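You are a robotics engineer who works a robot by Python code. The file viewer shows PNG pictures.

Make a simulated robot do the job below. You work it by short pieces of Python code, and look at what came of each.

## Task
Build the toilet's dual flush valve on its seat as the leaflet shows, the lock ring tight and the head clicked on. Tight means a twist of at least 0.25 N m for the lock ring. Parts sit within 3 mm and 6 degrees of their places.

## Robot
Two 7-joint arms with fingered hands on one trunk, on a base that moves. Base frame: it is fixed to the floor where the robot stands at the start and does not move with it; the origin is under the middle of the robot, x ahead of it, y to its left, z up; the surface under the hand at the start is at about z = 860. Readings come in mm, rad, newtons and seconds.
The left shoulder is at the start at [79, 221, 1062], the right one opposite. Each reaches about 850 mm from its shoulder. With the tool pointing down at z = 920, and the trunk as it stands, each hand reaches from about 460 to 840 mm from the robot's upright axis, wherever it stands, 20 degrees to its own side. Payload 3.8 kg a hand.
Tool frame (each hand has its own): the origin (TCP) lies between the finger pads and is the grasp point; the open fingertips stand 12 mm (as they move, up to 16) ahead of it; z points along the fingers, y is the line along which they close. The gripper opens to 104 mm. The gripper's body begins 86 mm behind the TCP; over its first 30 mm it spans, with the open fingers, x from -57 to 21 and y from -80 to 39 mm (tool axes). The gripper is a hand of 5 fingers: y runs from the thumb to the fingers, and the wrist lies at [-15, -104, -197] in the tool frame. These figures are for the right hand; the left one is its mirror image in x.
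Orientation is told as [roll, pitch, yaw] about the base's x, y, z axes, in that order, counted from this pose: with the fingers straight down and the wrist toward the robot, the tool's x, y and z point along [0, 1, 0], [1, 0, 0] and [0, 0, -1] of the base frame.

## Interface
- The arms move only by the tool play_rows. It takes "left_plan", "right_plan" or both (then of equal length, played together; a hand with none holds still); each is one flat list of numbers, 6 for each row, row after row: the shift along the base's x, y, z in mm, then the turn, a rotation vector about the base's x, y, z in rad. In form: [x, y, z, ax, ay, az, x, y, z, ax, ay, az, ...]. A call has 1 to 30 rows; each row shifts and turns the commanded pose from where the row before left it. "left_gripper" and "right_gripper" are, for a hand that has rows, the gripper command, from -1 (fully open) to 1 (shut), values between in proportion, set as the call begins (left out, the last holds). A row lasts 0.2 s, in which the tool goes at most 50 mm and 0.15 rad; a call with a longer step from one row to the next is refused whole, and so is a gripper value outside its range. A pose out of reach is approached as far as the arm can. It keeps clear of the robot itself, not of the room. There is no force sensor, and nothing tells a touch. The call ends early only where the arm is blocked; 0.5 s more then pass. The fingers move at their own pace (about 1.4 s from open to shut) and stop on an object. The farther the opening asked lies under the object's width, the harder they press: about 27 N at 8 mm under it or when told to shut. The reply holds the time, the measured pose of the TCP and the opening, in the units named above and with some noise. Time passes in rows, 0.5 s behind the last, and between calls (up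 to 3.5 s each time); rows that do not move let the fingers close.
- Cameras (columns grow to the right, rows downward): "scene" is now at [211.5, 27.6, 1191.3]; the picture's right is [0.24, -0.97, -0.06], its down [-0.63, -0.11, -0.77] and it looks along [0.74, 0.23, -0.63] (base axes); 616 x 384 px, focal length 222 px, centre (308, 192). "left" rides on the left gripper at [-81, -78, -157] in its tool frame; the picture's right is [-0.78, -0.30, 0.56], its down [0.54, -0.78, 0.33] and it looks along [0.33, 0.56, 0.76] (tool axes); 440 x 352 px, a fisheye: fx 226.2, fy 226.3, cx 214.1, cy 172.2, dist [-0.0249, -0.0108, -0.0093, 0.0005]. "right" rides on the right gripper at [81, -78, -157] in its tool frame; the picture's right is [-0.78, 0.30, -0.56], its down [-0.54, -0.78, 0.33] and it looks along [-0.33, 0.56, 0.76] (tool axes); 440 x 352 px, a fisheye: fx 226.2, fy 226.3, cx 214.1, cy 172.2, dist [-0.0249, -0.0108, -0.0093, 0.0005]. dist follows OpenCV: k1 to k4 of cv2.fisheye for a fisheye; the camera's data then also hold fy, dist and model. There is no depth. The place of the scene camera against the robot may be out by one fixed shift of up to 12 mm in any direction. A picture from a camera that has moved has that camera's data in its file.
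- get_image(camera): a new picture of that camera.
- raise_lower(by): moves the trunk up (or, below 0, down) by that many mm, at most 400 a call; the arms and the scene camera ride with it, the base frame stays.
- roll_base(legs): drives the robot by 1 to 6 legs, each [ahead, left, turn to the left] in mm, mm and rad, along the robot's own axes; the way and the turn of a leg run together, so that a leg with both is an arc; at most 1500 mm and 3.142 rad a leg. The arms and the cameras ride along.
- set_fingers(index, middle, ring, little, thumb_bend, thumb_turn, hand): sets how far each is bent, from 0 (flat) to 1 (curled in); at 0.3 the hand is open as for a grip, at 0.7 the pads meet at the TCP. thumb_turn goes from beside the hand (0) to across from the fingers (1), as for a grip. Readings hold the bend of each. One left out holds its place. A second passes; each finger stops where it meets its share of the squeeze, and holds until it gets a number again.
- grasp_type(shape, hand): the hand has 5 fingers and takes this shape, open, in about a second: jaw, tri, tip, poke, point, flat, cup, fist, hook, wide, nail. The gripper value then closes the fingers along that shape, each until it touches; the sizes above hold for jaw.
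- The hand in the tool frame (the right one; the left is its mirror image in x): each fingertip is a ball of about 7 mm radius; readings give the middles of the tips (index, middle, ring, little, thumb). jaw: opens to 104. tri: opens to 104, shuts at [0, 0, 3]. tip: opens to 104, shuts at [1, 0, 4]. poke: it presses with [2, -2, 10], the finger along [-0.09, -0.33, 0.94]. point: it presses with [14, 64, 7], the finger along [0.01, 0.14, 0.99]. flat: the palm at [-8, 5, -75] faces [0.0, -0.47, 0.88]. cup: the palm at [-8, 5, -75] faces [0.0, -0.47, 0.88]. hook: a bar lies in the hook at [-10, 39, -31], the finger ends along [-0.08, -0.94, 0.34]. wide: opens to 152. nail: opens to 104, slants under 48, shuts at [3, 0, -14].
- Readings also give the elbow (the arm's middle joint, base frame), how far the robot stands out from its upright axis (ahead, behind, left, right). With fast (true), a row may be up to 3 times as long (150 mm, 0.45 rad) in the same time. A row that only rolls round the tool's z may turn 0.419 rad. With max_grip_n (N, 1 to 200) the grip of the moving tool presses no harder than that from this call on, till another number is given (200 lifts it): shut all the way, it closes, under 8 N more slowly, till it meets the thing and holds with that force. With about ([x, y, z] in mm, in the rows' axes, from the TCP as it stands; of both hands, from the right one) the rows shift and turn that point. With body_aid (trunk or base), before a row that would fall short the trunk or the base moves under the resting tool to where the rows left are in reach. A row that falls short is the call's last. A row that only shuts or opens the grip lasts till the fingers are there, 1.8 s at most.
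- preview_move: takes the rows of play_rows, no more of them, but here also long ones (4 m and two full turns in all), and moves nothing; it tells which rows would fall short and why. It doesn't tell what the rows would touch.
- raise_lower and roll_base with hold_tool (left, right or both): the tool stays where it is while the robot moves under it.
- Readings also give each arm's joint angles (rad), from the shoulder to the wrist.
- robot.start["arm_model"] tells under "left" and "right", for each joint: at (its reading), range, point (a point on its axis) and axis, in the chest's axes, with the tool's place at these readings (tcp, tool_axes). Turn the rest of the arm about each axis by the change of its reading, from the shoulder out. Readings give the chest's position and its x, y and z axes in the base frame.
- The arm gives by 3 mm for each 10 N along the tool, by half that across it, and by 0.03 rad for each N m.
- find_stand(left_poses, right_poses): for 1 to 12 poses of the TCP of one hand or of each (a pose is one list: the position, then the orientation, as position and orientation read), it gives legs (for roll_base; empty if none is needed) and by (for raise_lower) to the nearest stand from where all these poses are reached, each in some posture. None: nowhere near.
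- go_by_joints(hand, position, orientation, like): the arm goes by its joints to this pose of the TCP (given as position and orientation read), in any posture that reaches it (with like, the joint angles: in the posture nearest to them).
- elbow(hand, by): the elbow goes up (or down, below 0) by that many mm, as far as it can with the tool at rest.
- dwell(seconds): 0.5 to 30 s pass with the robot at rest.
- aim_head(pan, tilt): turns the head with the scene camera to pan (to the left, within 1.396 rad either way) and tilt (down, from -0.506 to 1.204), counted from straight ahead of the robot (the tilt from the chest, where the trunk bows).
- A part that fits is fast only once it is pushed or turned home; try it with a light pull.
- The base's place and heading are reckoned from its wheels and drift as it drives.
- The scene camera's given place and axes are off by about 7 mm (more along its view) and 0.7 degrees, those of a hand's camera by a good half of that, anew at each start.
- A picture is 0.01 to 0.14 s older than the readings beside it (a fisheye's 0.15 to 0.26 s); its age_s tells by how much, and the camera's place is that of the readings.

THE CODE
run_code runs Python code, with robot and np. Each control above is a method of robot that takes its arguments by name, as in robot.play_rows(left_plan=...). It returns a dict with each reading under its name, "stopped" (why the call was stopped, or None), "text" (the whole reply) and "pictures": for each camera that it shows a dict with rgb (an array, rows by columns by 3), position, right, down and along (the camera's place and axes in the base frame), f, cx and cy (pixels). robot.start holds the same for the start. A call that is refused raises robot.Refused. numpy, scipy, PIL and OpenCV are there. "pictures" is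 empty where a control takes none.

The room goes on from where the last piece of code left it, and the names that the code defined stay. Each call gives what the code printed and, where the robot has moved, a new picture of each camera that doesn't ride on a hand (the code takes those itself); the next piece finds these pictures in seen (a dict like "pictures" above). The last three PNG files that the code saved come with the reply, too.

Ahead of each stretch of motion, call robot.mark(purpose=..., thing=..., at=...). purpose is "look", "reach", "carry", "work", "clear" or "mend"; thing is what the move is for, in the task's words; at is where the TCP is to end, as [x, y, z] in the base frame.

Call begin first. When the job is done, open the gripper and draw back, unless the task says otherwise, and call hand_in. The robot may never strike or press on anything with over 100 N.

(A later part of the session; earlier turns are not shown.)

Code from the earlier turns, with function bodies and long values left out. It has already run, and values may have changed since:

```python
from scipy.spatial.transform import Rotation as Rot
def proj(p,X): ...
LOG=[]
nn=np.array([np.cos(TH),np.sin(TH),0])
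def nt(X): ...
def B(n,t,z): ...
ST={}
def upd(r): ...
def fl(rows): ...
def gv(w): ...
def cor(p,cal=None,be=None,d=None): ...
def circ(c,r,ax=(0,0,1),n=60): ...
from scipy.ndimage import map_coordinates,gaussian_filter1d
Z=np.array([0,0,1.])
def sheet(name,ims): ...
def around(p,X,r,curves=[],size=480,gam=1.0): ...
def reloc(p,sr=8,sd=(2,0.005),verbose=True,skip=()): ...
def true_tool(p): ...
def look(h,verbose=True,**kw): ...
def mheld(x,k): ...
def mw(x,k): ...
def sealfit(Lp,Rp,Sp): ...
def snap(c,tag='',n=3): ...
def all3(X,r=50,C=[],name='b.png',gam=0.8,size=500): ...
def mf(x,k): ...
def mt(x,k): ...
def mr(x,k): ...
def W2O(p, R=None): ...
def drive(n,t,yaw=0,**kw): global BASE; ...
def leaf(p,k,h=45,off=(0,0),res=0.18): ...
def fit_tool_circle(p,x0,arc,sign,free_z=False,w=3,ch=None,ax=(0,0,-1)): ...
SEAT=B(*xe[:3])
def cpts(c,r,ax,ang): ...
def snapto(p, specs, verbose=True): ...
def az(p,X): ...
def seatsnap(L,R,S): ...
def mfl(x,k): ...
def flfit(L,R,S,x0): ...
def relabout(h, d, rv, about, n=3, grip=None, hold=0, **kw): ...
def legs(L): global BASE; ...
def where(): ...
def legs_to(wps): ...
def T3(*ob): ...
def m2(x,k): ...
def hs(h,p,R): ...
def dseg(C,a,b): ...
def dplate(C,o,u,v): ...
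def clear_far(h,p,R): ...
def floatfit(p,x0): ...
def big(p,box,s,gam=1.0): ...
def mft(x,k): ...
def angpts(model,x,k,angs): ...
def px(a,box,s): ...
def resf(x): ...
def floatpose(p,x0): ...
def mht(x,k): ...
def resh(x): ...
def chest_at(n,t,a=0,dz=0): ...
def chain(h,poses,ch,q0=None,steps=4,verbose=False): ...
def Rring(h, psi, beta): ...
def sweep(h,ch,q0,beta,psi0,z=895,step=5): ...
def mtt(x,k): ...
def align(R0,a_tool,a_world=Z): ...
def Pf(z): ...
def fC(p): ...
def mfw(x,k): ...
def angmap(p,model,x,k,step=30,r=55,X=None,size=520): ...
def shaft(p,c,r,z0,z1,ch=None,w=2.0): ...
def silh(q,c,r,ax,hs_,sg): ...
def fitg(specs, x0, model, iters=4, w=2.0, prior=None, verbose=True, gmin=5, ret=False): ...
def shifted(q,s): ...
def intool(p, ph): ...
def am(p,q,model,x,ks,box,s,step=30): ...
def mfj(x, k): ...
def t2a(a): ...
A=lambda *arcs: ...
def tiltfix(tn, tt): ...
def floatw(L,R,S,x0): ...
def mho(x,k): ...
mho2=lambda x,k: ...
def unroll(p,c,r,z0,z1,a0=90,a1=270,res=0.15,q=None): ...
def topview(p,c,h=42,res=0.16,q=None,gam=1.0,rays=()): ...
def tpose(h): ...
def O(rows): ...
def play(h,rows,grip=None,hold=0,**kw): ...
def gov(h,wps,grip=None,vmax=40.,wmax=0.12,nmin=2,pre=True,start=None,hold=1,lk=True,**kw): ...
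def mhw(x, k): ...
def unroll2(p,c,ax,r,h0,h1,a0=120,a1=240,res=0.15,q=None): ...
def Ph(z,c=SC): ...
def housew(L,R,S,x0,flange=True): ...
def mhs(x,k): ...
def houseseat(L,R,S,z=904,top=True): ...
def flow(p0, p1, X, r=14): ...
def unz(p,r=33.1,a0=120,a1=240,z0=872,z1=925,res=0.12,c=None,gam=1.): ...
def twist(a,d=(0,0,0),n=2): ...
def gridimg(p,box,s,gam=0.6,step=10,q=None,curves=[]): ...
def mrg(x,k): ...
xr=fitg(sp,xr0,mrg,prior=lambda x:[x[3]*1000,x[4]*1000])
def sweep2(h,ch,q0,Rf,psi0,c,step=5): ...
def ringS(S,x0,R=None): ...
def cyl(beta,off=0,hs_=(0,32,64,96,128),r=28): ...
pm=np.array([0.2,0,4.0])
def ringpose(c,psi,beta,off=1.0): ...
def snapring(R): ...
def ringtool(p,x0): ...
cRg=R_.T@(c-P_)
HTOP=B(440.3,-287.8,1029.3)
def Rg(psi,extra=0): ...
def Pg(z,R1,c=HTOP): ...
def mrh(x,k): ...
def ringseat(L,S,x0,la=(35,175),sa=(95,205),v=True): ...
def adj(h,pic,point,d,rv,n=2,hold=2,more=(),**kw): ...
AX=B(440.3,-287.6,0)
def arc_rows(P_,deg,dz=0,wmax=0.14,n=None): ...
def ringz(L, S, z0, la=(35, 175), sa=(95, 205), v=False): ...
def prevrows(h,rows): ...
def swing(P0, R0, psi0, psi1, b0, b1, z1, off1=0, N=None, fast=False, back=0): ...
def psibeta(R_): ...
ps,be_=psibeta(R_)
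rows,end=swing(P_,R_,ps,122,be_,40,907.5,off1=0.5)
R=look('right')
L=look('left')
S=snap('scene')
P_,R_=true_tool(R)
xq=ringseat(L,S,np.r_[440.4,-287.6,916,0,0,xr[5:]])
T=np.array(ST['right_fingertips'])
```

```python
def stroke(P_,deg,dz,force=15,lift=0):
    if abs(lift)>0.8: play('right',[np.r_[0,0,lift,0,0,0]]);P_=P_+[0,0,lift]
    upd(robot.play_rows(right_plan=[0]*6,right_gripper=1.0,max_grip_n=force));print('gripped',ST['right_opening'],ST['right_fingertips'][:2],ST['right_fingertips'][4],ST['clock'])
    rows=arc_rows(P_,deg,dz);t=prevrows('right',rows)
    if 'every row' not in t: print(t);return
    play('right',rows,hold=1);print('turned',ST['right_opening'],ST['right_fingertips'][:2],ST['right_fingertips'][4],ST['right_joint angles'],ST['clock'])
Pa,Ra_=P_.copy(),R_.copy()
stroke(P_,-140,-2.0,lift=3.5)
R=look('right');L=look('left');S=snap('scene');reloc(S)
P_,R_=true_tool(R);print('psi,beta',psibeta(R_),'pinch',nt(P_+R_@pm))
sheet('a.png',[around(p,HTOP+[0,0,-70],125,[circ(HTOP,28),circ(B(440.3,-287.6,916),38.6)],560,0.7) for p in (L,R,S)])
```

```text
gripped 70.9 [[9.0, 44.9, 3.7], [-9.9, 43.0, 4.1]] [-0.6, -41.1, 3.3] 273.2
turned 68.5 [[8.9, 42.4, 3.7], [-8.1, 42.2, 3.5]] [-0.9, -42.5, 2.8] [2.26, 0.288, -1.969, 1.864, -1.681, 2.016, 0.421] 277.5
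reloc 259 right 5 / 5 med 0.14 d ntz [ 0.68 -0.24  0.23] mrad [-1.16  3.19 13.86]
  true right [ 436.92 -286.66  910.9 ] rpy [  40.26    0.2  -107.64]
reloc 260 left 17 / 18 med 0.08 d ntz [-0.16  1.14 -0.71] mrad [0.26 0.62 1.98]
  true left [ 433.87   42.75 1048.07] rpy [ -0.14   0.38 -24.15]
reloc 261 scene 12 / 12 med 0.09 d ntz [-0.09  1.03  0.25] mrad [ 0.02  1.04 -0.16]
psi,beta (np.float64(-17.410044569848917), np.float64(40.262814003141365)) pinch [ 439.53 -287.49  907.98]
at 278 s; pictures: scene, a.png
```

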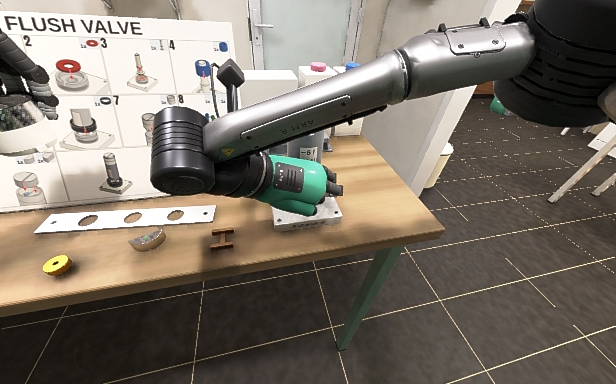

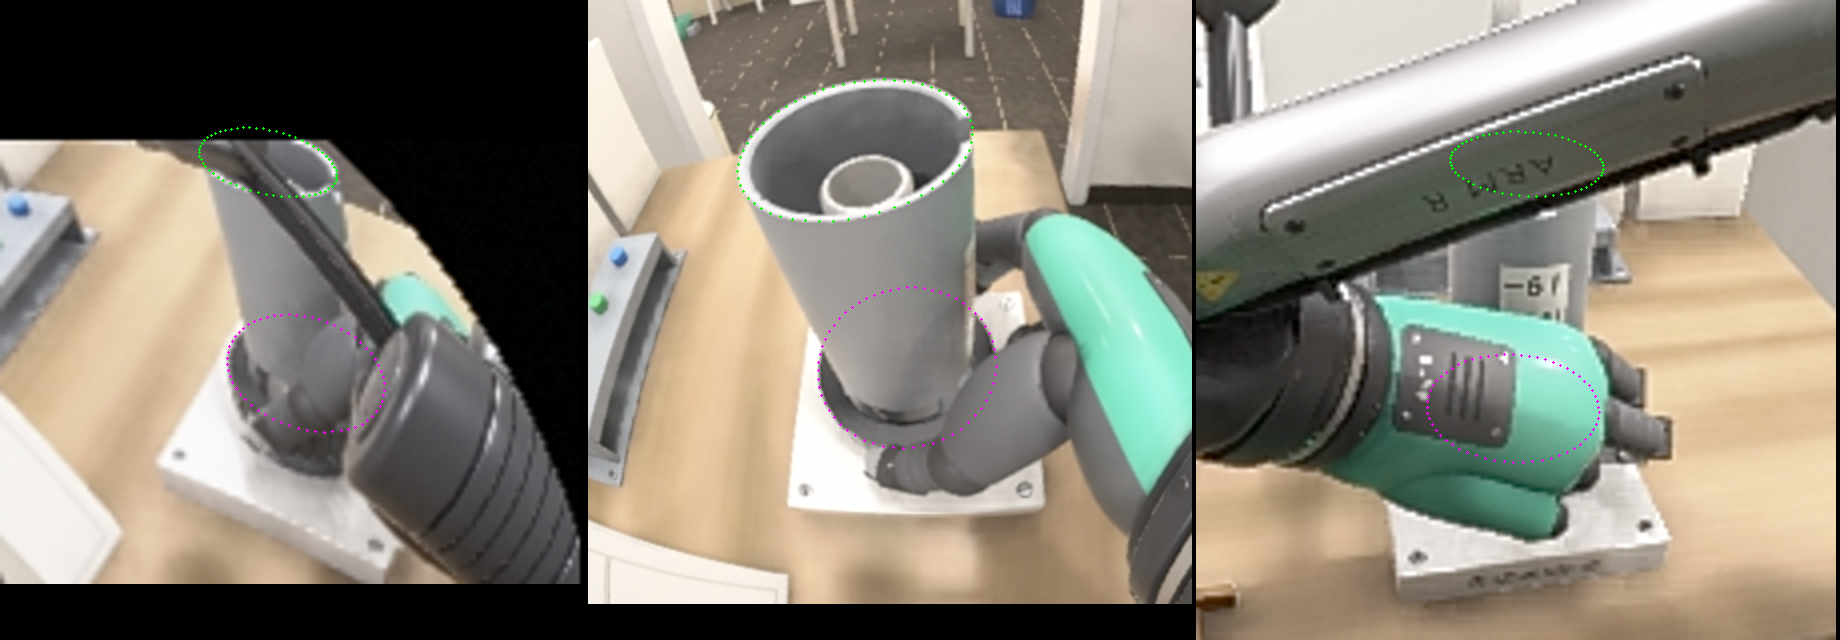

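```python
def back(ztop,pre=1.0,psi1=119):
    global R,L,S,P_,R_,xq
    P_,R_=true_tool(R);ps,be_=psibeta(R_)
    play('right',[np.zeros(6)],grip=gv(92))
    rows,end=swing(P_,R_,ps,psi1,be_,40,ztop-9.2+pre,off1=0.5)
    play('right',rows,hold=1)
    R=look('right',verbose=False);L=look('left',verbose=False);S=snap('scene');reloc(S,verbose=False)
    P_,R_=true_tool(R);print('psi,beta',np.round(psibeta(R_),1),'pinch',nt(P_+R_@pm),ST['right_joint angles'],ST['clock'])
    xq=ringseat(L,S,np.r_[440.4,-287.6,ztop,0,0,xr[5:]],v=False);print('z',ringz(L,S,ztop,(60,170),(100,200)))
    sheet('b.png',[angmap(p,mrg,xq,['bo','to'],step=360,X=SEAT+[0,0,15],r=70,size=750) for p in (L,S)])
back(915.8)
```

```text
psi,beta [117.8  39.2] pinch [ 437.09 -290.93  906.35] [2.14, 1.168, -1.92, 1.885, -0.892, 0.71, -2.99] 284.1
ring top z 915.9 offset [-0.22 -0.44] skirt offset [-0.45 -0.23] tilt [ 0.69 -0.61]
z 916.5759779672209
at 284 s; pictures: scene, b.png
```

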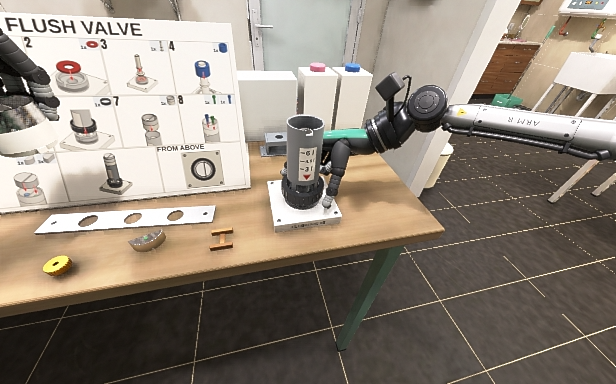

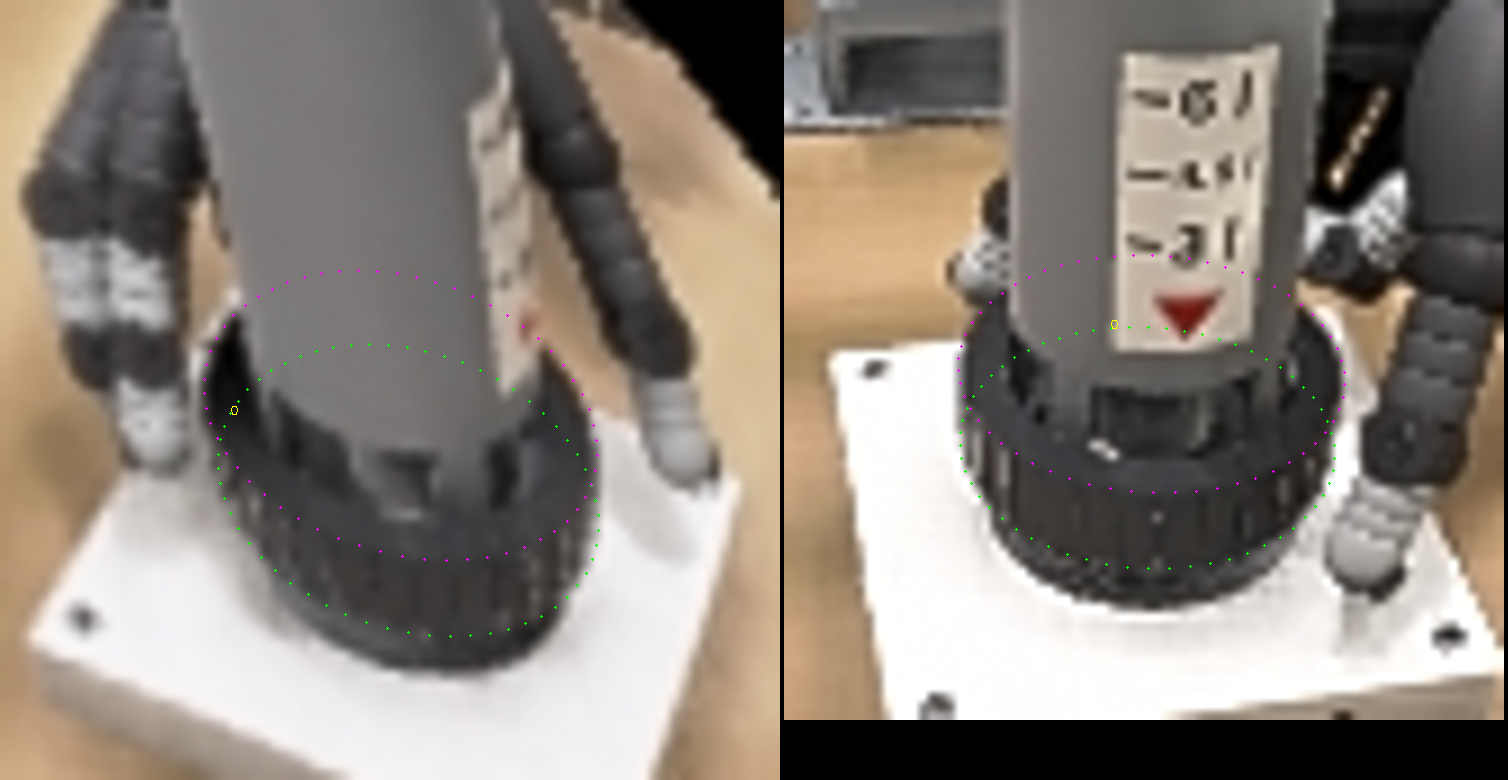

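```python
def regrip_stroke(ztop,psi0,deg,dz=-1.6,force=15):
    global R,L,S,P_,R_
    P_,R_=true_tool(R);Pn,Rn=ringpose(np.r_[AX[:2],ztop-9.2],psi0,40,0.5)
    d=Pn-P_;rv=Rot.from_matrix(Rn@R_.T).as_rotvec()
    if np.linalg.norm(d)>2.2 or np.linalg.norm(rv)>0.03:
        n=max(1,int(np.ceil(np.linalg.norm(rv)/0.12)));play('right',[np.r_[d,rv]/n]*n);P_,R_=Pn,Rn
    stroke(P_,deg,dz,force)
    R=look('right',verbose=False);L=look('left',verbose=False);S=snap('scene');reloc(S,verbose=False)
    P_,R_=true_tool(R);print('psi,beta',np.round(psibeta(R_),1),'pinch',nt(P_+R_@pm))
regrip_stroke(915.9,109,-140)
sheet('a.png',[around(p,HTOP+[0,0,-70],125,[circ(HTOP,28),circ(B(440.3,-287.6,915),38.6)],560,0.7) for p in (L,R,S)])
```

```text
gripped 71.8 [[8.4, 41.6, 3.6], [-9.0, 42.6, 3.9]] [-0.3, -44.5, 3.2] 286.2
turned 70.4 [[8.6, 41.6, 4.0], [-9.0, 42.6, 3.9]] [1.4, -44.0, 2.7] [2.32, 0.136, -2.1, 1.67, -1.456, 1.969, 0.524] 290.7
psi,beta [-31.2  40.3] pinch [ 439.31 -288.23  906.11]
at 291 s; pictures: scene, a.png
```

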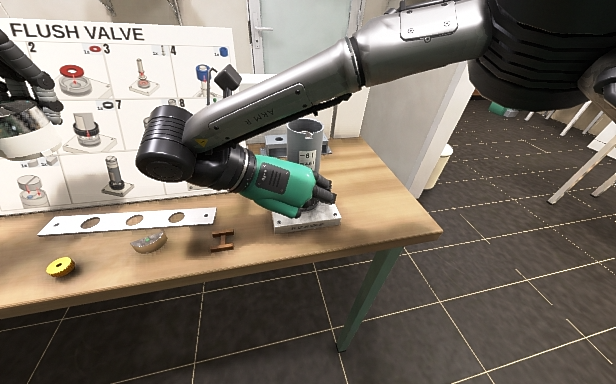

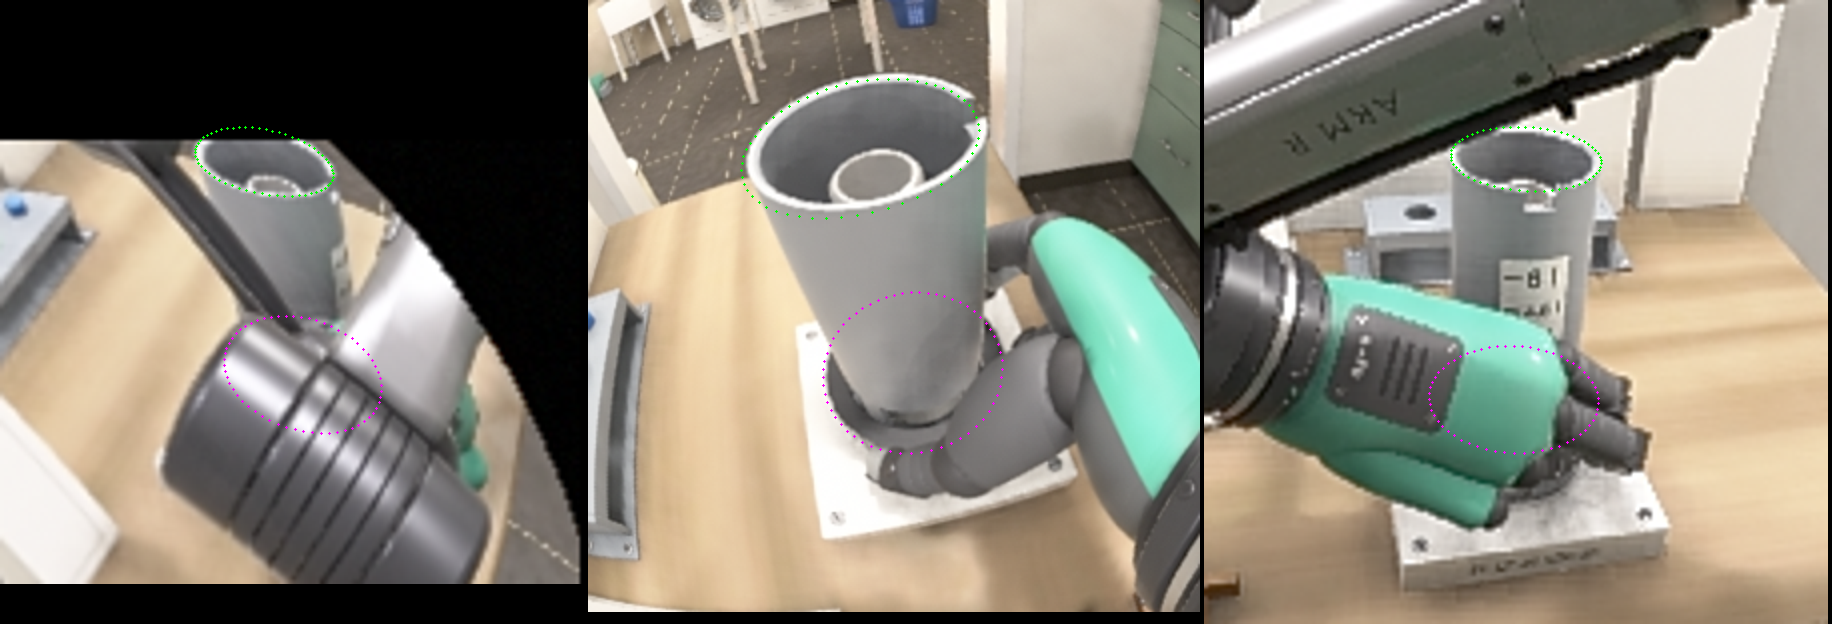

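```python
back(915.0,pre=0.8,psi1=110)
HIST=[(0,LOG[251],LOG[252]),(100,LOG[257],LOG[258])]
ids=[p['id'] for p in LOG[-9:]];print([(p['id'],p['cam']) for p in LOG[-9:]])
HIST+=[(240,LOG[263],LOG[264]),(380,L,S)]
def prof(p,a0,a1,z0=885,z1=930):
    im=unroll2(p,B(440.3,-287.6,0),Z,38.6,z0,z1,a0,a1,0.1);return im
sheet('a.png',[np.vstack([prof(h[2],140,195),prof(h[1],90,145)]) for h in HIST])
```

```text
psi,beta [110.2  40. ] pinch [ 441.82 -287.15  905.93] [2.192, 1.196, -1.977, 1.965, -1.052, 0.613, -2.74] 296.7
ring top z 915.2 offset [ 0.32 -0.49] skirt offset [ 0.33 -0.38] tilt [-0.03 -0.33]
z 915.7306331763502
[(262, 'right'), (263, 'left'), (264, 'scene'), (265, 'right'), (266, 'left'), (267, 'scene'), (268, 'right'), (269, 'left'), (270, 'scene')]
at 297 s; pictures: scene, b.png, a.png
```

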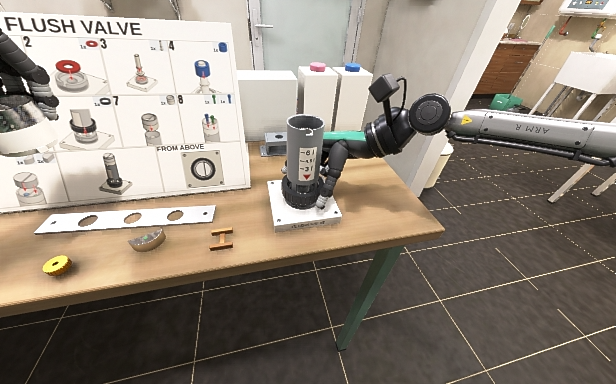

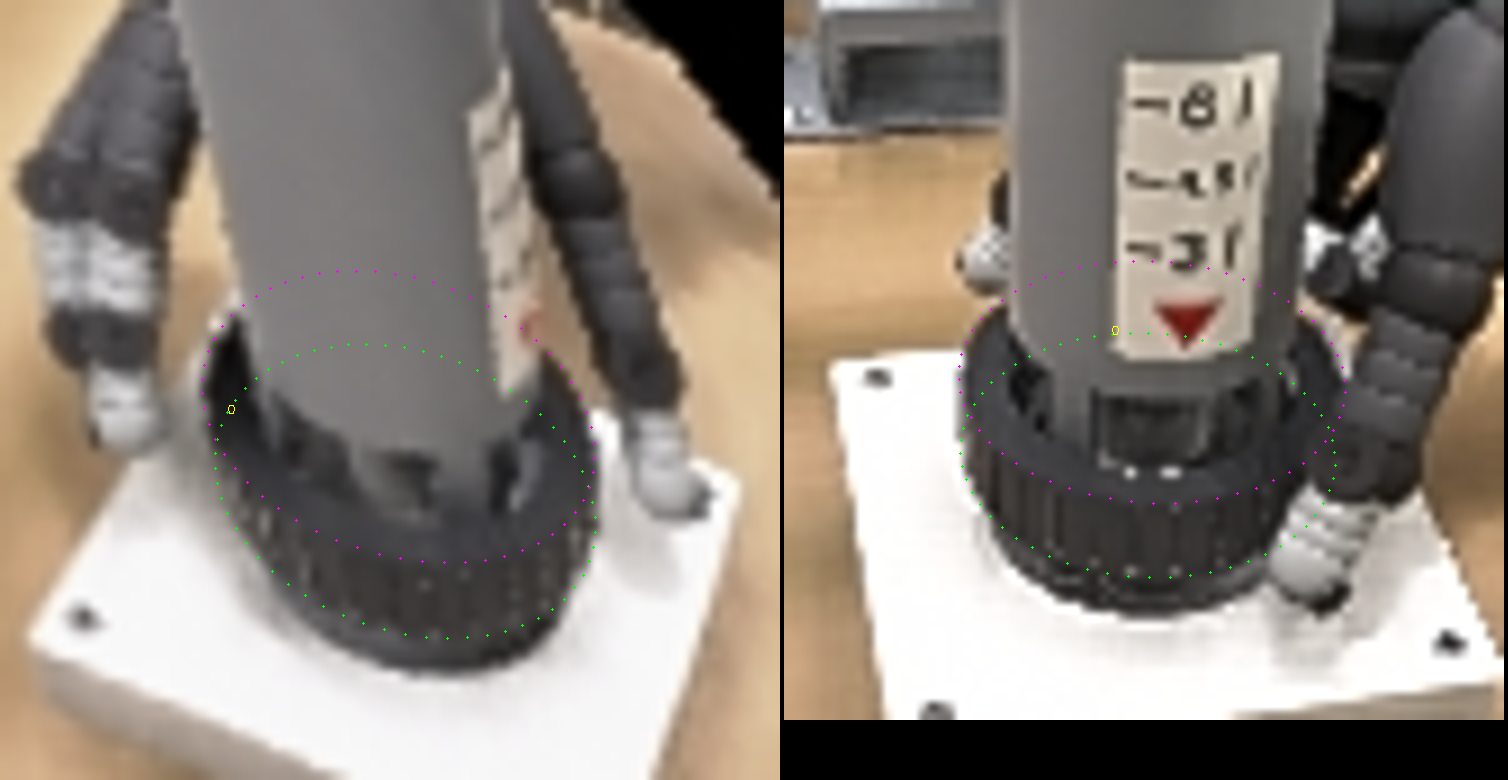

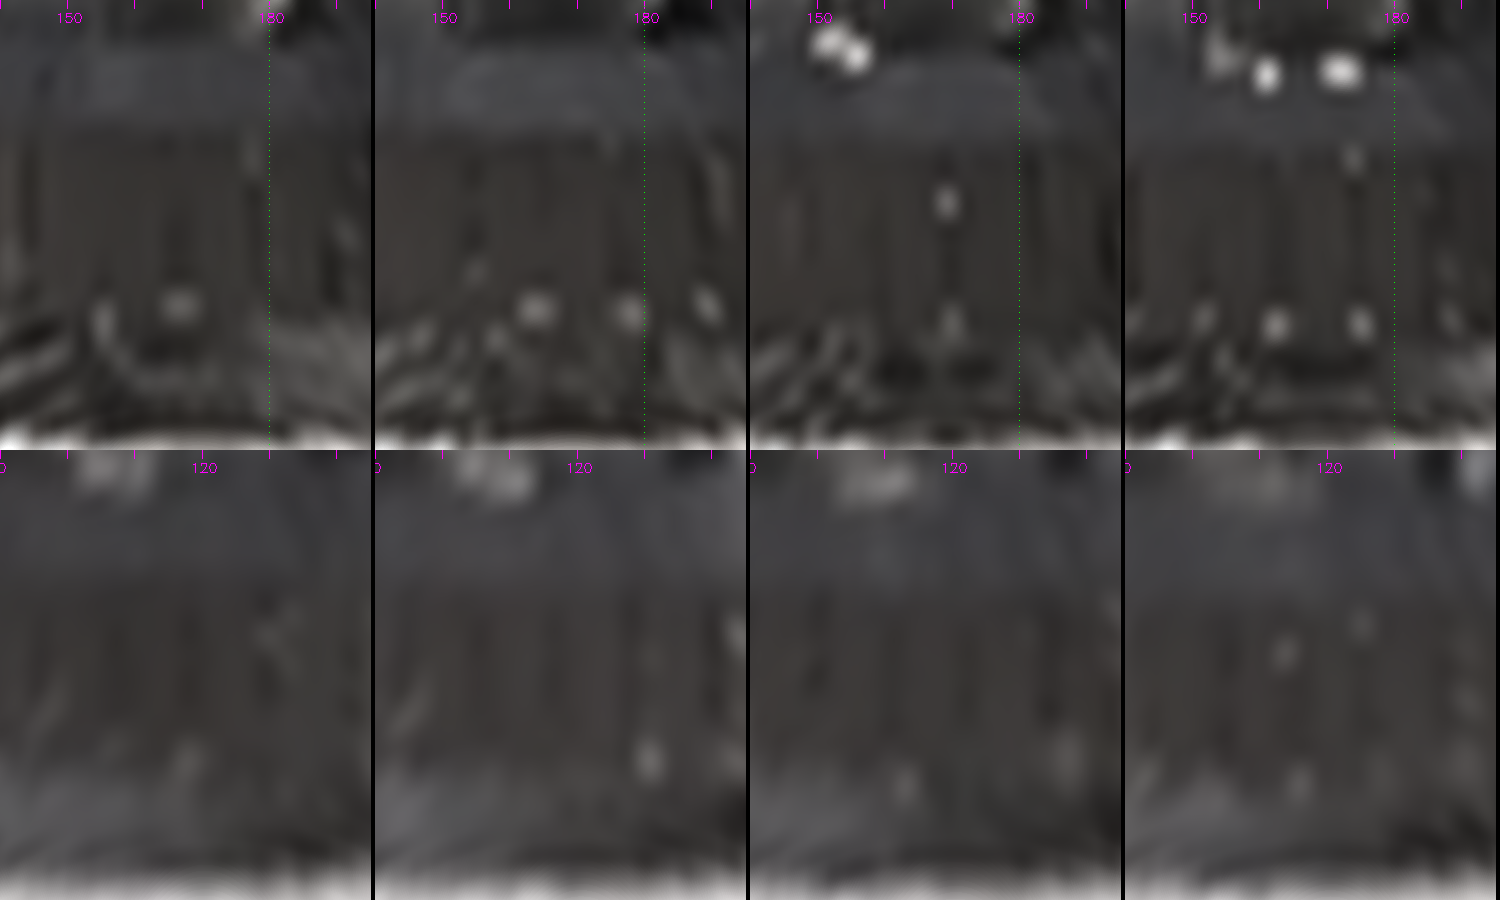

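```python
def phase(p,a0=135,a1=195,ztop=915):
    q=cor(p);a=np.radians(np.arange(a0,a1,0.25));z=np.arange(ztop-15,ztop-3.5,0.5);A_,Z_=np.meshgrid(a,z)
    P=B(440.3,-287.7,0)+38.6*(np.cos(A_)[...,None]*nn+np.sin(A_)[...,None]*np.cross(Z,nn))+Z_[...,None]*Z
    uv=proj(q,P.reshape(-1,3));g=map_coordinates(p['f32'].mean(2),[uv[:,1],uv[:,0]],order=3).reshape(A_.shape);g=np.median(g,0);g=g-gaussian_filter1d(g,30)
    c=np.sum(g*np.hanning(len(g))*np.exp(-1j*32*a));return round(np.degrees(np.angle(-c.conj()))/32%11.25,1),round(abs(c)/len(g)*4,1)
for a,l,s in HIST: print(a,'expect',round((-a)%11.25,1),phase(s,ztop=916),phase(l,80,150,916))
regrip_stroke(915.2,110,-140,force=9)
back(914.4,pre=0.8,psi1=110);HIST.append((520,L,S));print((-520)%11.25,phase(S,ztop=914.4),phase(L,80,150,914.4))
```

```text
0 expect 0.0 (np.float64(9.0), np.float64(3.0)) (np.float64(5.6), np.float64(2.3))
100 expect 1.2 (np.float64(7.3), np.float64(2.2)) (np.float64(4.2), np.float64(3.1))
240 expect 7.5 (np.float64(1.5), np.float64(2.7)) (np.float64(10.1), np.float64(2.9))
380 expect 2.5 (np.float64(5.6), np.float64(3.2)) (np.float64(2.7), np.float64(2.7))
gripped 70.6 [[9.2, 41.2, 4.1], [-9.2, 41.0, 3.6]] [-0.2, -44.0, 3.6] 298.4
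turned 71.0 [[8.5, 41.1, 4.0], [-9.5, 41.5, 3.7]] [-0.2, -44.0, 3.6] [2.339, 0.155, -2.096, 1.7, -1.461, 1.96, 0.518] 302.8
psi,beta [-29.4  40.3] pinch [ 441.03 -289.34  904.08]
psi,beta [108.4  39.7] pinch [ 441.26 -287.5   903.63] [2.215, 1.203, -2.014, 1.981, -1.058, 0.59, -2.735] 308.5
ring top z 914.0 offset [ 0.29 -0.65] skirt offset [-0.13 -0.46] tilt [ 1.26 -0.55]
z 915.0596291455156
8.75 (np.float64(8.2), np.float64(1.7)) (np.float64(5.8), np.float64(2.6))
at 309 s; pictures: scene, b.png
```

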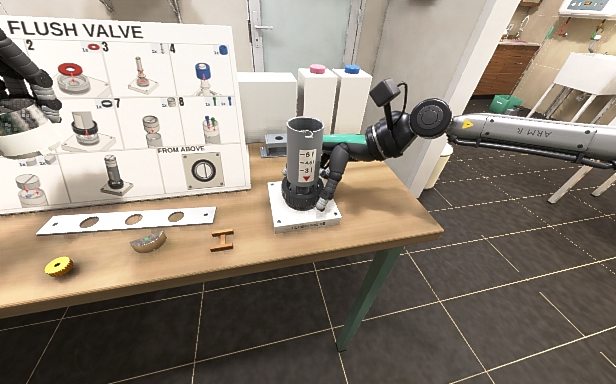

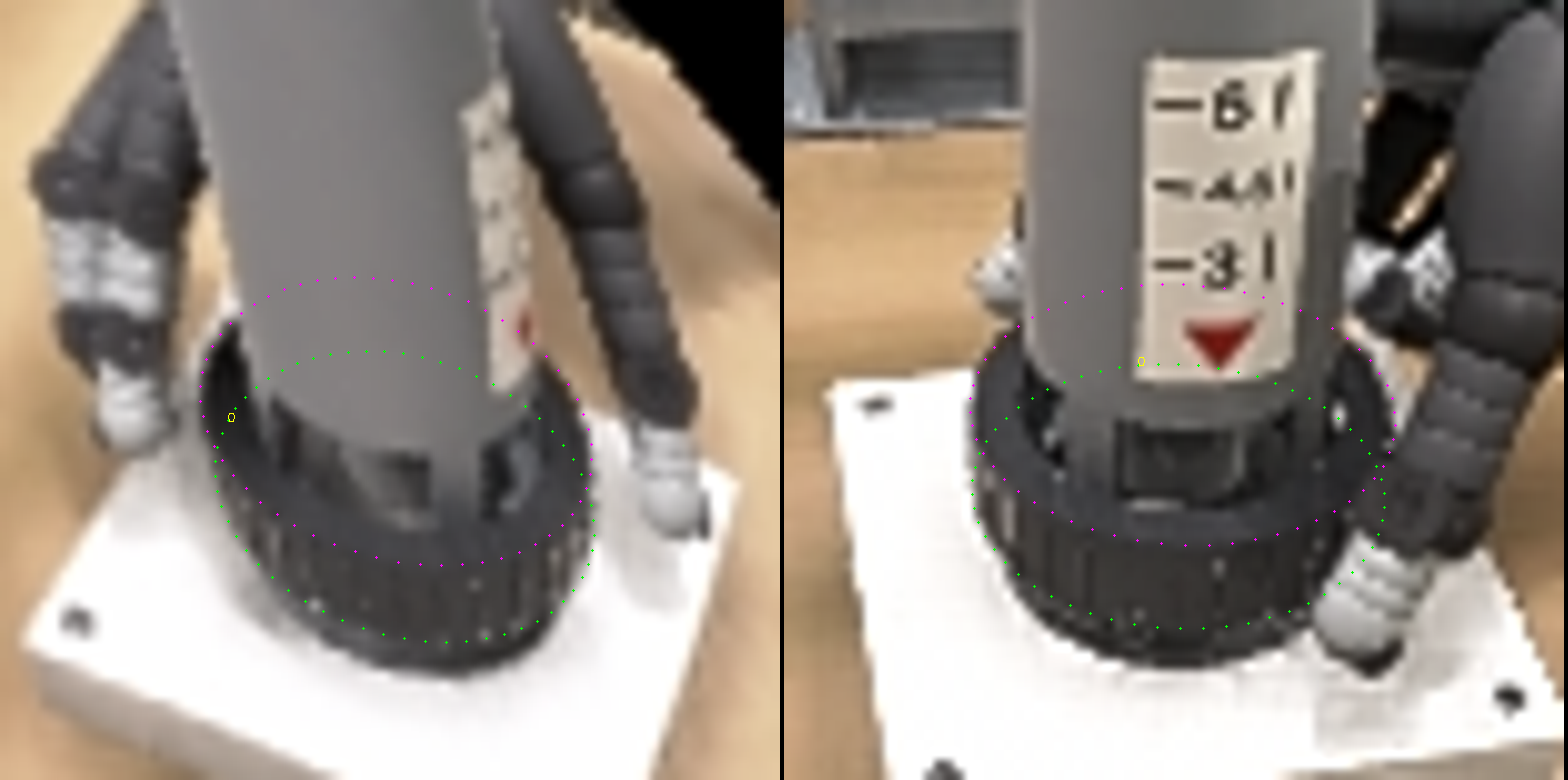

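```python
regrip_stroke(914.2,110,-140,dz=-1.3,force=9)
T=np.array(ST['right_fingertips']);drag=(T[0,0]+T[1,0])/2-T[4,0];print('drag',drag)
if drag<2.0:
    back(913.5,pre=1.2,psi1=110);HIST.append((660,L,S));print(phase(S,ztop=913.5),phase(L,80,150,913.5))
```

```text
gripped 72.3 [[9.2, 45.1, 3.6], [-9.0, 43.9, 4.7]] [0.9, -41.7, 2.8] 310.2
turned 69.8 [[9.0, 42.4, 4.4], [-7.9, 41.5, 4.3]] [0.1, -43.8, 3.9] [2.332, 0.136, -2.108, 1.684, -1.445, 1.953, 0.522] 314.6
psi,beta [-30.5  40.2] pinch [ 439.8  -287.3   903.78]
drag 0.44999999999999984
psi,beta [108.5  39.6] pinch [ 441.89 -290.33  903.96] [2.218, 1.208, -1.997, 1.979, -1.054, 0.613, -2.738] 320.5
ring top z 914.5 offset [ 0.05 -0.29] skirt offset [ 0.06 -0.52] tilt [-0.03  0.67]
z 914.3844966474164
(np.float64(2.9), np.float64(2.7)) (np.float64(0.2), np.float64(3.1))
at 321 s; pictures: scene, b.png
```

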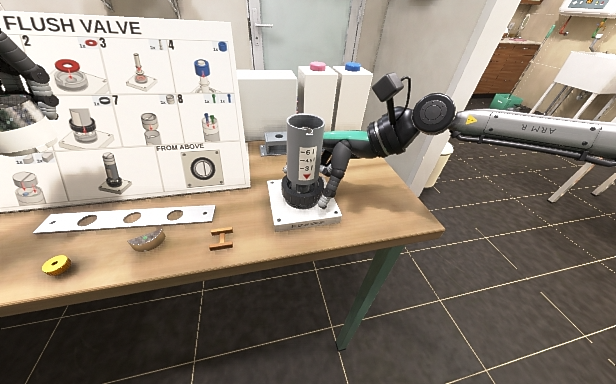

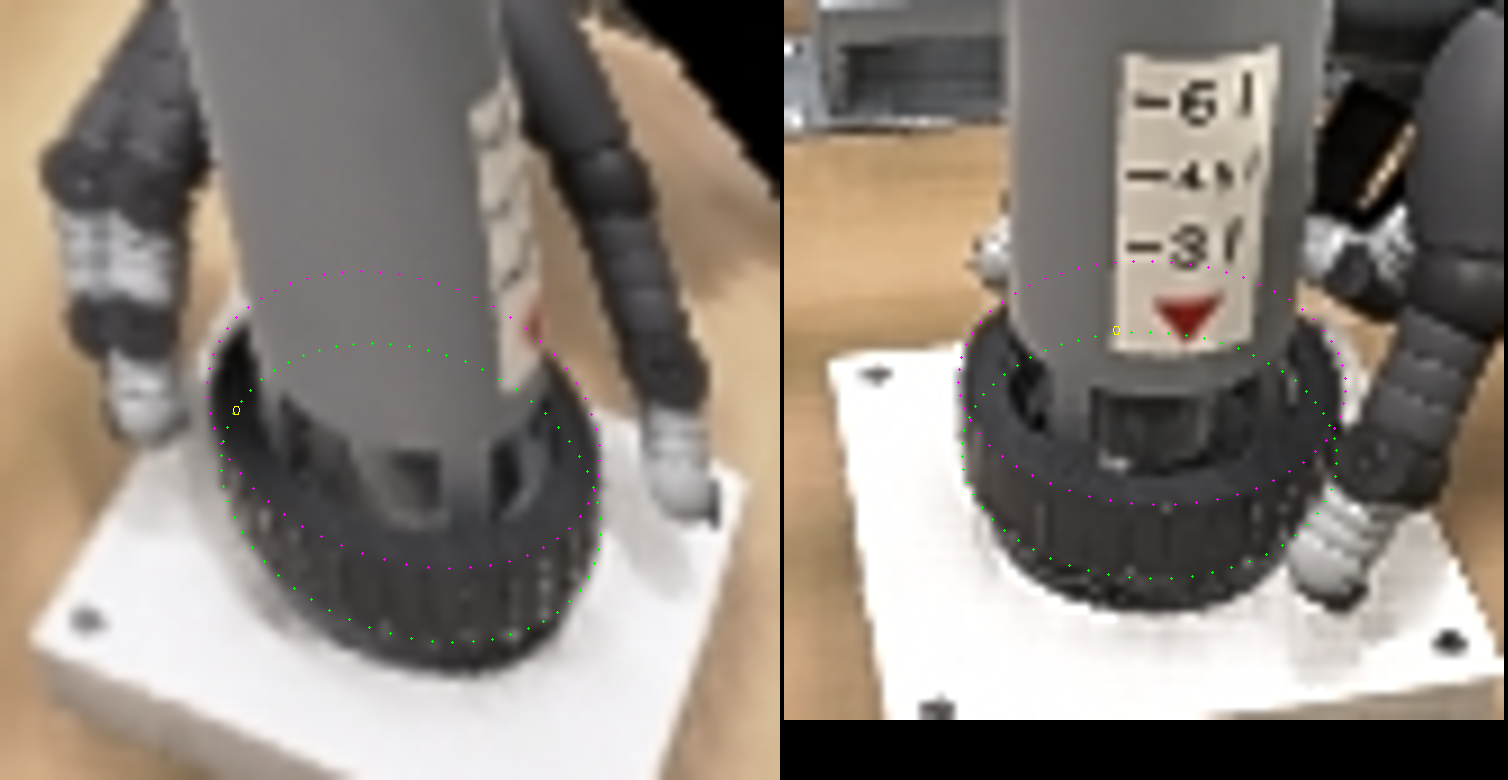

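```python
def regrip_stroke(ztop,psi0,deg,dz=-1.6,force=15):
    global R,L,S,P_,R_
    P_,R_=true_tool(R);Pn,Rn=ringpose(np.r_[AX[:2],ztop-9.2],psi0,40,0.5)
    d=Pn-P_;d[2]=0 if abs(d[2])<1.5 else d[2]
    # any small offset is taken out while the fingers close
    upd(robot.play_rows(right_plan=fl(O([np.r_[d*0.7,0,0,0],np.zeros(6),np.zeros(6)])),right_gripper=1.0,max_grip_n=force));P_=P_+d*0.7
    print('gripped',ST['right_opening'],ST['right_fingertips'][:2],ST['right_fingertips'][4],ST['clock'])
    rows=arc_rows(P_,deg,dz);t=prevrows('right',rows)
    if 'every row' not in t: print(t);return
    play('right',rows,hold=1);print('turned',ST['right_opening'],ST['right_fingertips'][:2],ST['right_fingertips'][4],ST['clock'])
    R=look('right',verbose=False);L=look('left',verbose=False);S=snap('scene');reloc(S,verbose=False)
    P_,R_=true_tool(R);T=np.array(ST['right_fingertips']);drag=(T[0,0]+T[1,0])/2-T[4,0];print('psi,beta',np.round(psibeta(R_),1),'pinch',nt(P_+R_@pm),'drag',round(drag,1));return drag
zt=913.8;tot=660;zprev=914.38
for k in range(2):
    drag=regrip_stroke(zt,110,-140,dz=-1.2,force=9);tot+=140
    if drag is None or drag>2.0: break
    zt-=0.75;back(zt,pre=0.8,psi1=110);HIST.append((tot,L,S));print(tot,phase(S,ztop=zt),phase(L,80,150,zt))
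    z=ringz(L,S,zt,(60,170),(100,200))
    if zprev-z<0.35: print('slowing');break
    zprev=z
```

```text
gripped 72.3 [[8.5, 45.7, 3.6], [-8.0, 47.1, 4.7]] [-0.2, -41.9, 2.6] 321.6
turned 70.5 [[9.1, 42.5, 4.2], [-8.6, 43.1, 3.9]] [-0.5, -42.5, 2.8] 325.8
psi,beta [-28.5  39.4] pinch [ 437.82 -285.48  905.  ] drag 0.8
reloc: too few 1
psi,beta [108.6  40.1] pinch [ 440.25 -288.62  902.98] [2.244, 1.211, -2.032, 1.998, -1.093, 0.585, -2.679] 331.4
ring top z 910.9 offset [-0.   -0.74] skirt offset [-1.01 -0.24] tilt [ 3.  -1.5]
z 913.5934934602167
800 (np.float64(10.9), np.float64(2.0)) (np.float64(8.1), np.float64(3.7))
gripped 71.4 [[9.8, 44.0, 4.3], [-8.9, 44.8, 4.5]] [0.3, -42.0, 3.6] 333.1
turned 70.2 [[10.2, 41.5, 5.4], [-9.0, 42.6, 4.7]] [0.6, -44.1, 3.9] 337.6
psi,beta [-31.5  40.4] pinch [ 439.2  -287.28  901.7 ] drag -0.0
psi,beta [110.5  39.6] pinch [ 439.7  -288.25  903.41] [2.199, 1.203, -1.991, 1.977, -1.065, 0.606, -2.735] 343.8
ring top z 911.8 offset [ 0.32 -0.02] skirt offset [-0.2  -0.06] tilt [1.54 0.12]
z 912.7978289460781
940 (np.float64(5.8), np.float64(3.0)) (np.float64(2.8), np.float64(2.7))
at 344 s; pictures: scene, b.png
```

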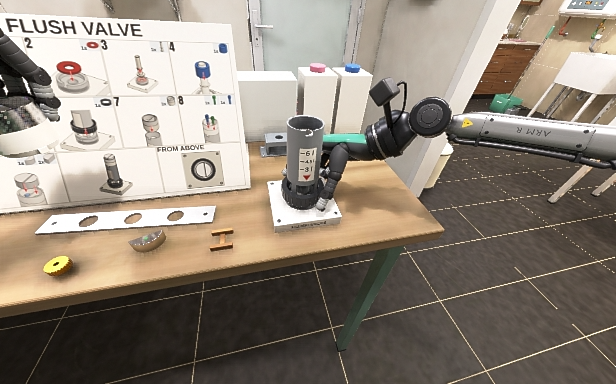

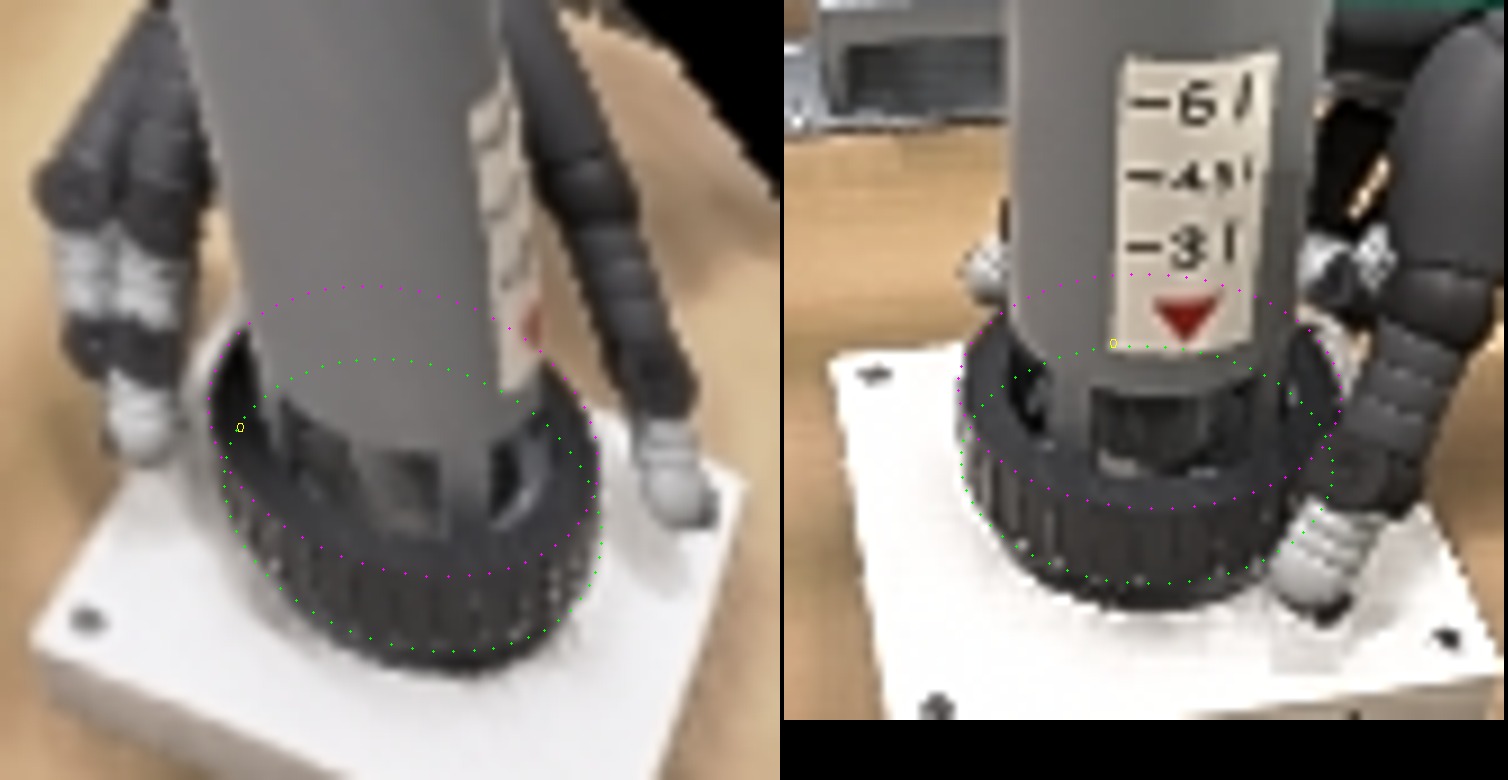

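```python
zprev=912.8
for k in range(2):
    drag=regrip_stroke(zt,110,-140,dz=-1.0,force=9);tot+=140
    if drag is None or drag>2.0: break
    zt-=0.75;back(zt,pre=0.8,psi1=110);HIST.append((tot,L,S));print(tot,phase(S,ztop=zt),phase(L,80,150,zt))
    z=ringz(L,S,zt,(60,170),(100,200))
    if zprev-z<0.45: print('slowing');break
    zprev=z
```

```text
gripped 71.4 [[8.6, 42.4, 3.4], [-8.4, 42.1, 3.5]] [-0.1, -42.8, 3.5] 346.4
turned 71.8 [[8.6, 42.4, 3.4], [-8.3, 42.5, 3.8]] [0.6, -42.9, 2.6] 350.8
psi,beta [-30.   39.5] pinch [ 440.62 -287.56  901.77] drag -0.5
psi,beta [109.8  40.1] pinch [ 439.17 -288.54  904.16] [2.224, 1.201, -2.023, 1.976, -1.037, 0.592, -2.754] 356.7
ring top z 911.9 offset [-0.53 -0.  ] skirt offset [-0.82 -0.12] tilt [0.85 0.36]
z 911.8498474390665
1080 (np.float64(9.4), np.float64(3.0)) (np.float64(6.4), np.float64(3.1))
gripped 74.6 [[8.6, 44.0, 3.9], [-8.5, 44.3, 3.8]] [0.1, -44.6, 4.0] 357.8
turned 70.8 [[8.7, 43.1, 3.9], [-9.3, 42.7, 4.3]] [-1.4, -42.9, 3.5] 362.1
psi,beta [-29.5  40.1] pinch [ 439.96 -286.34  900.74] drag 1.1
psi,beta [109.3  40.1] pinch [ 441.21 -288.49  903.83] [2.204, 1.208, -1.997, 1.981, -1.072, 0.595, -2.717] 368.2
ring top z 904.2 offset [-3.31 -0.72] skirt offset [-7.97  1.01] tilt [13.83 -5.15]
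z 911.7023442314241
1220 (np.float64(11.0), np.float64(1.5)) (np.float64(8.5), np.float64(3.4))
slowing
at 368 s; pictures: scene, b.png
```

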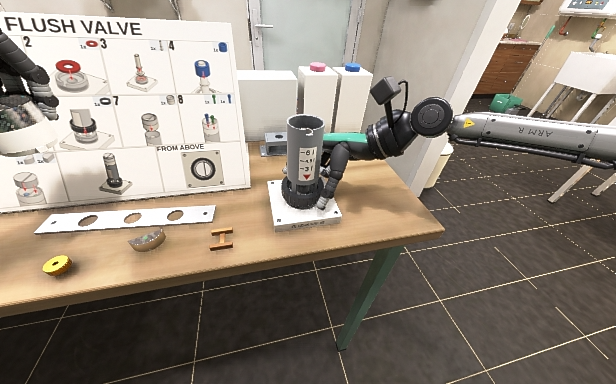

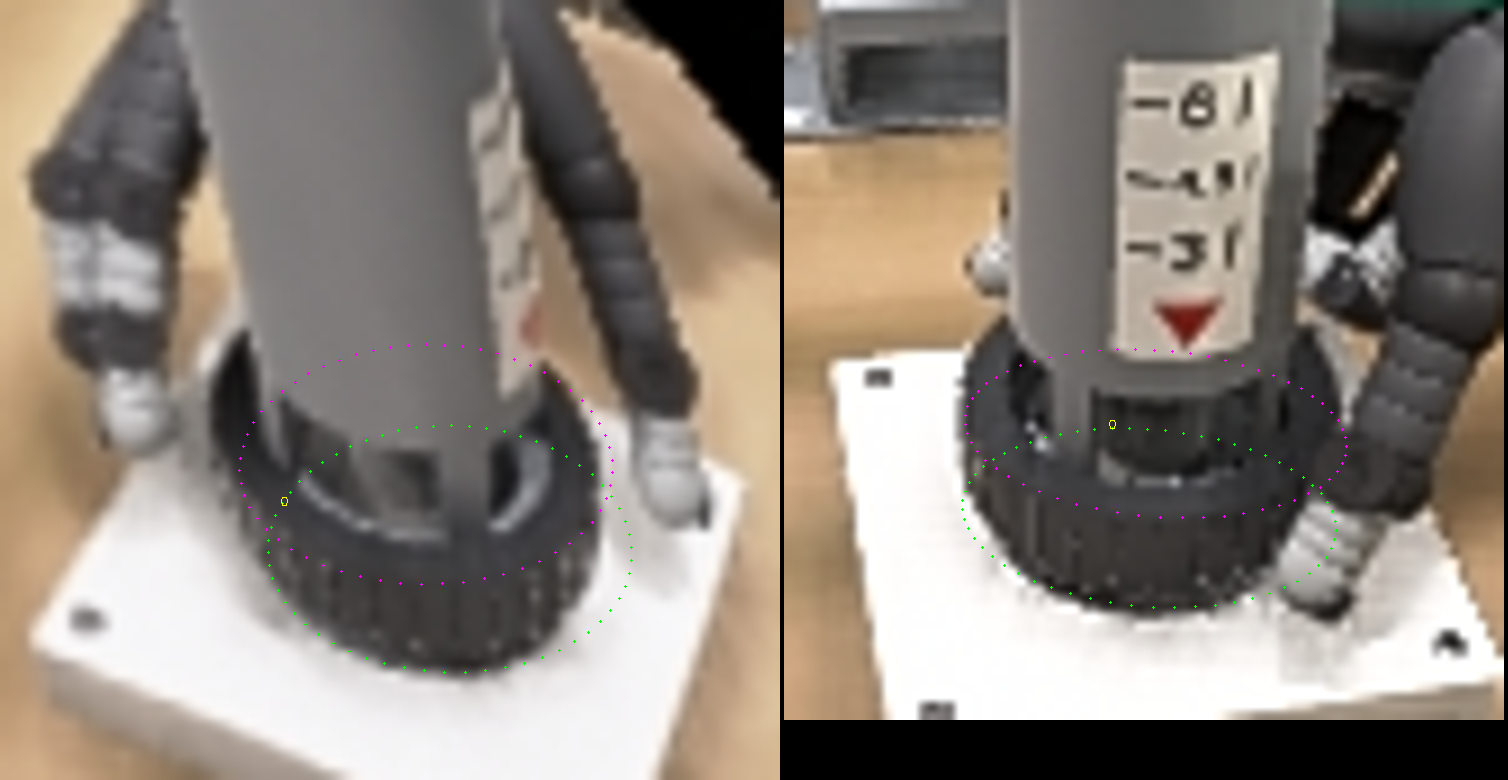

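```python
def edgez(p,a0,a1,zg):
    q=cor(p);a=np.radians(np.arange(a0,a1,0.5));z=np.arange(zg-5,zg+4.01,0.1);A_,Z_=np.meshgrid(a,z)
    P=B(440.3,-287.7,0)+38.6*(np.cos(A_)[...,None]*nn+np.sin(A_)[...,None]*np.cross(Z,nn))+Z_[...,None]*Z
    uv=proj(q,P.reshape(-1,3));f=p['f32'];g=map_coordinates(f[...,2]*1.0-f[...,0]*0.6,[uv[:,1],uv[:,0]],order=3).reshape(A_.shape);g=np.median(g,1)
    lo,hi=g[:15].mean(),g[-15:].mean();return round(z[0]+0.1*np.sum(np.clip((hi-g)/(hi-lo),-0.2,1.2)),2)
def botz(p,a0,a1):
    q=cor(p);a=np.radians(np.arange(a0,a1,0.5));z=np.arange(878,902,0.1);A_,Z_=np.meshgrid(a,z)
    P=B(440.3,-287.7,0)+38.6*(np.cos(A_)[...,None]*nn+np.sin(A_)[...,None]*np.cross(Z,nn))+Z_[...,None]*Z
    uv=proj(q,P.reshape(-1,3));g=np.median(map_coordinates(p['f32'].mean(2),[uv[:,1],uv[:,0]],order=3).reshape(A_.shape),1);return round(z[np.argmin(gaussian_filter1d(g,4,order=1))],2)
for a,l,s in HIST:
    zg=917.5-a/180;print(a,round(zg,2),edgez(s,135,190,zg),edgez(l,85,145,zg),'| base',botz(s,150,180),botz(l,100,130))
sheet('a.png',[np.vstack([prof(h[2],140,195),prof(h[1],90,145)]) for h in HIST[-4:]])
```

```text
0 917.5 917.6 917.26 | base 885.0 886.0
100 916.94 916.97 916.73 | base 885.3 886.4
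240 916.17 916.03 916.01 | base 884.4 885.5
380 915.39 915.31 915.27 | base 885.3 884.9
520 914.61 914.91 914.51 | base 884.5 885.8
660 913.83 914.11 914.06 | base 885.7 886.5
800 913.06 913.12 912.79 | base 884.7 885.4
940 912.28 912.34 912.53 | base 884.9 885.7
1080 911.5 911.58 911.42 | base 885.2 886.2
1220 910.72 911.36 910.76 | base 885.7 885.8
at 368 s; pictures: a.png
```

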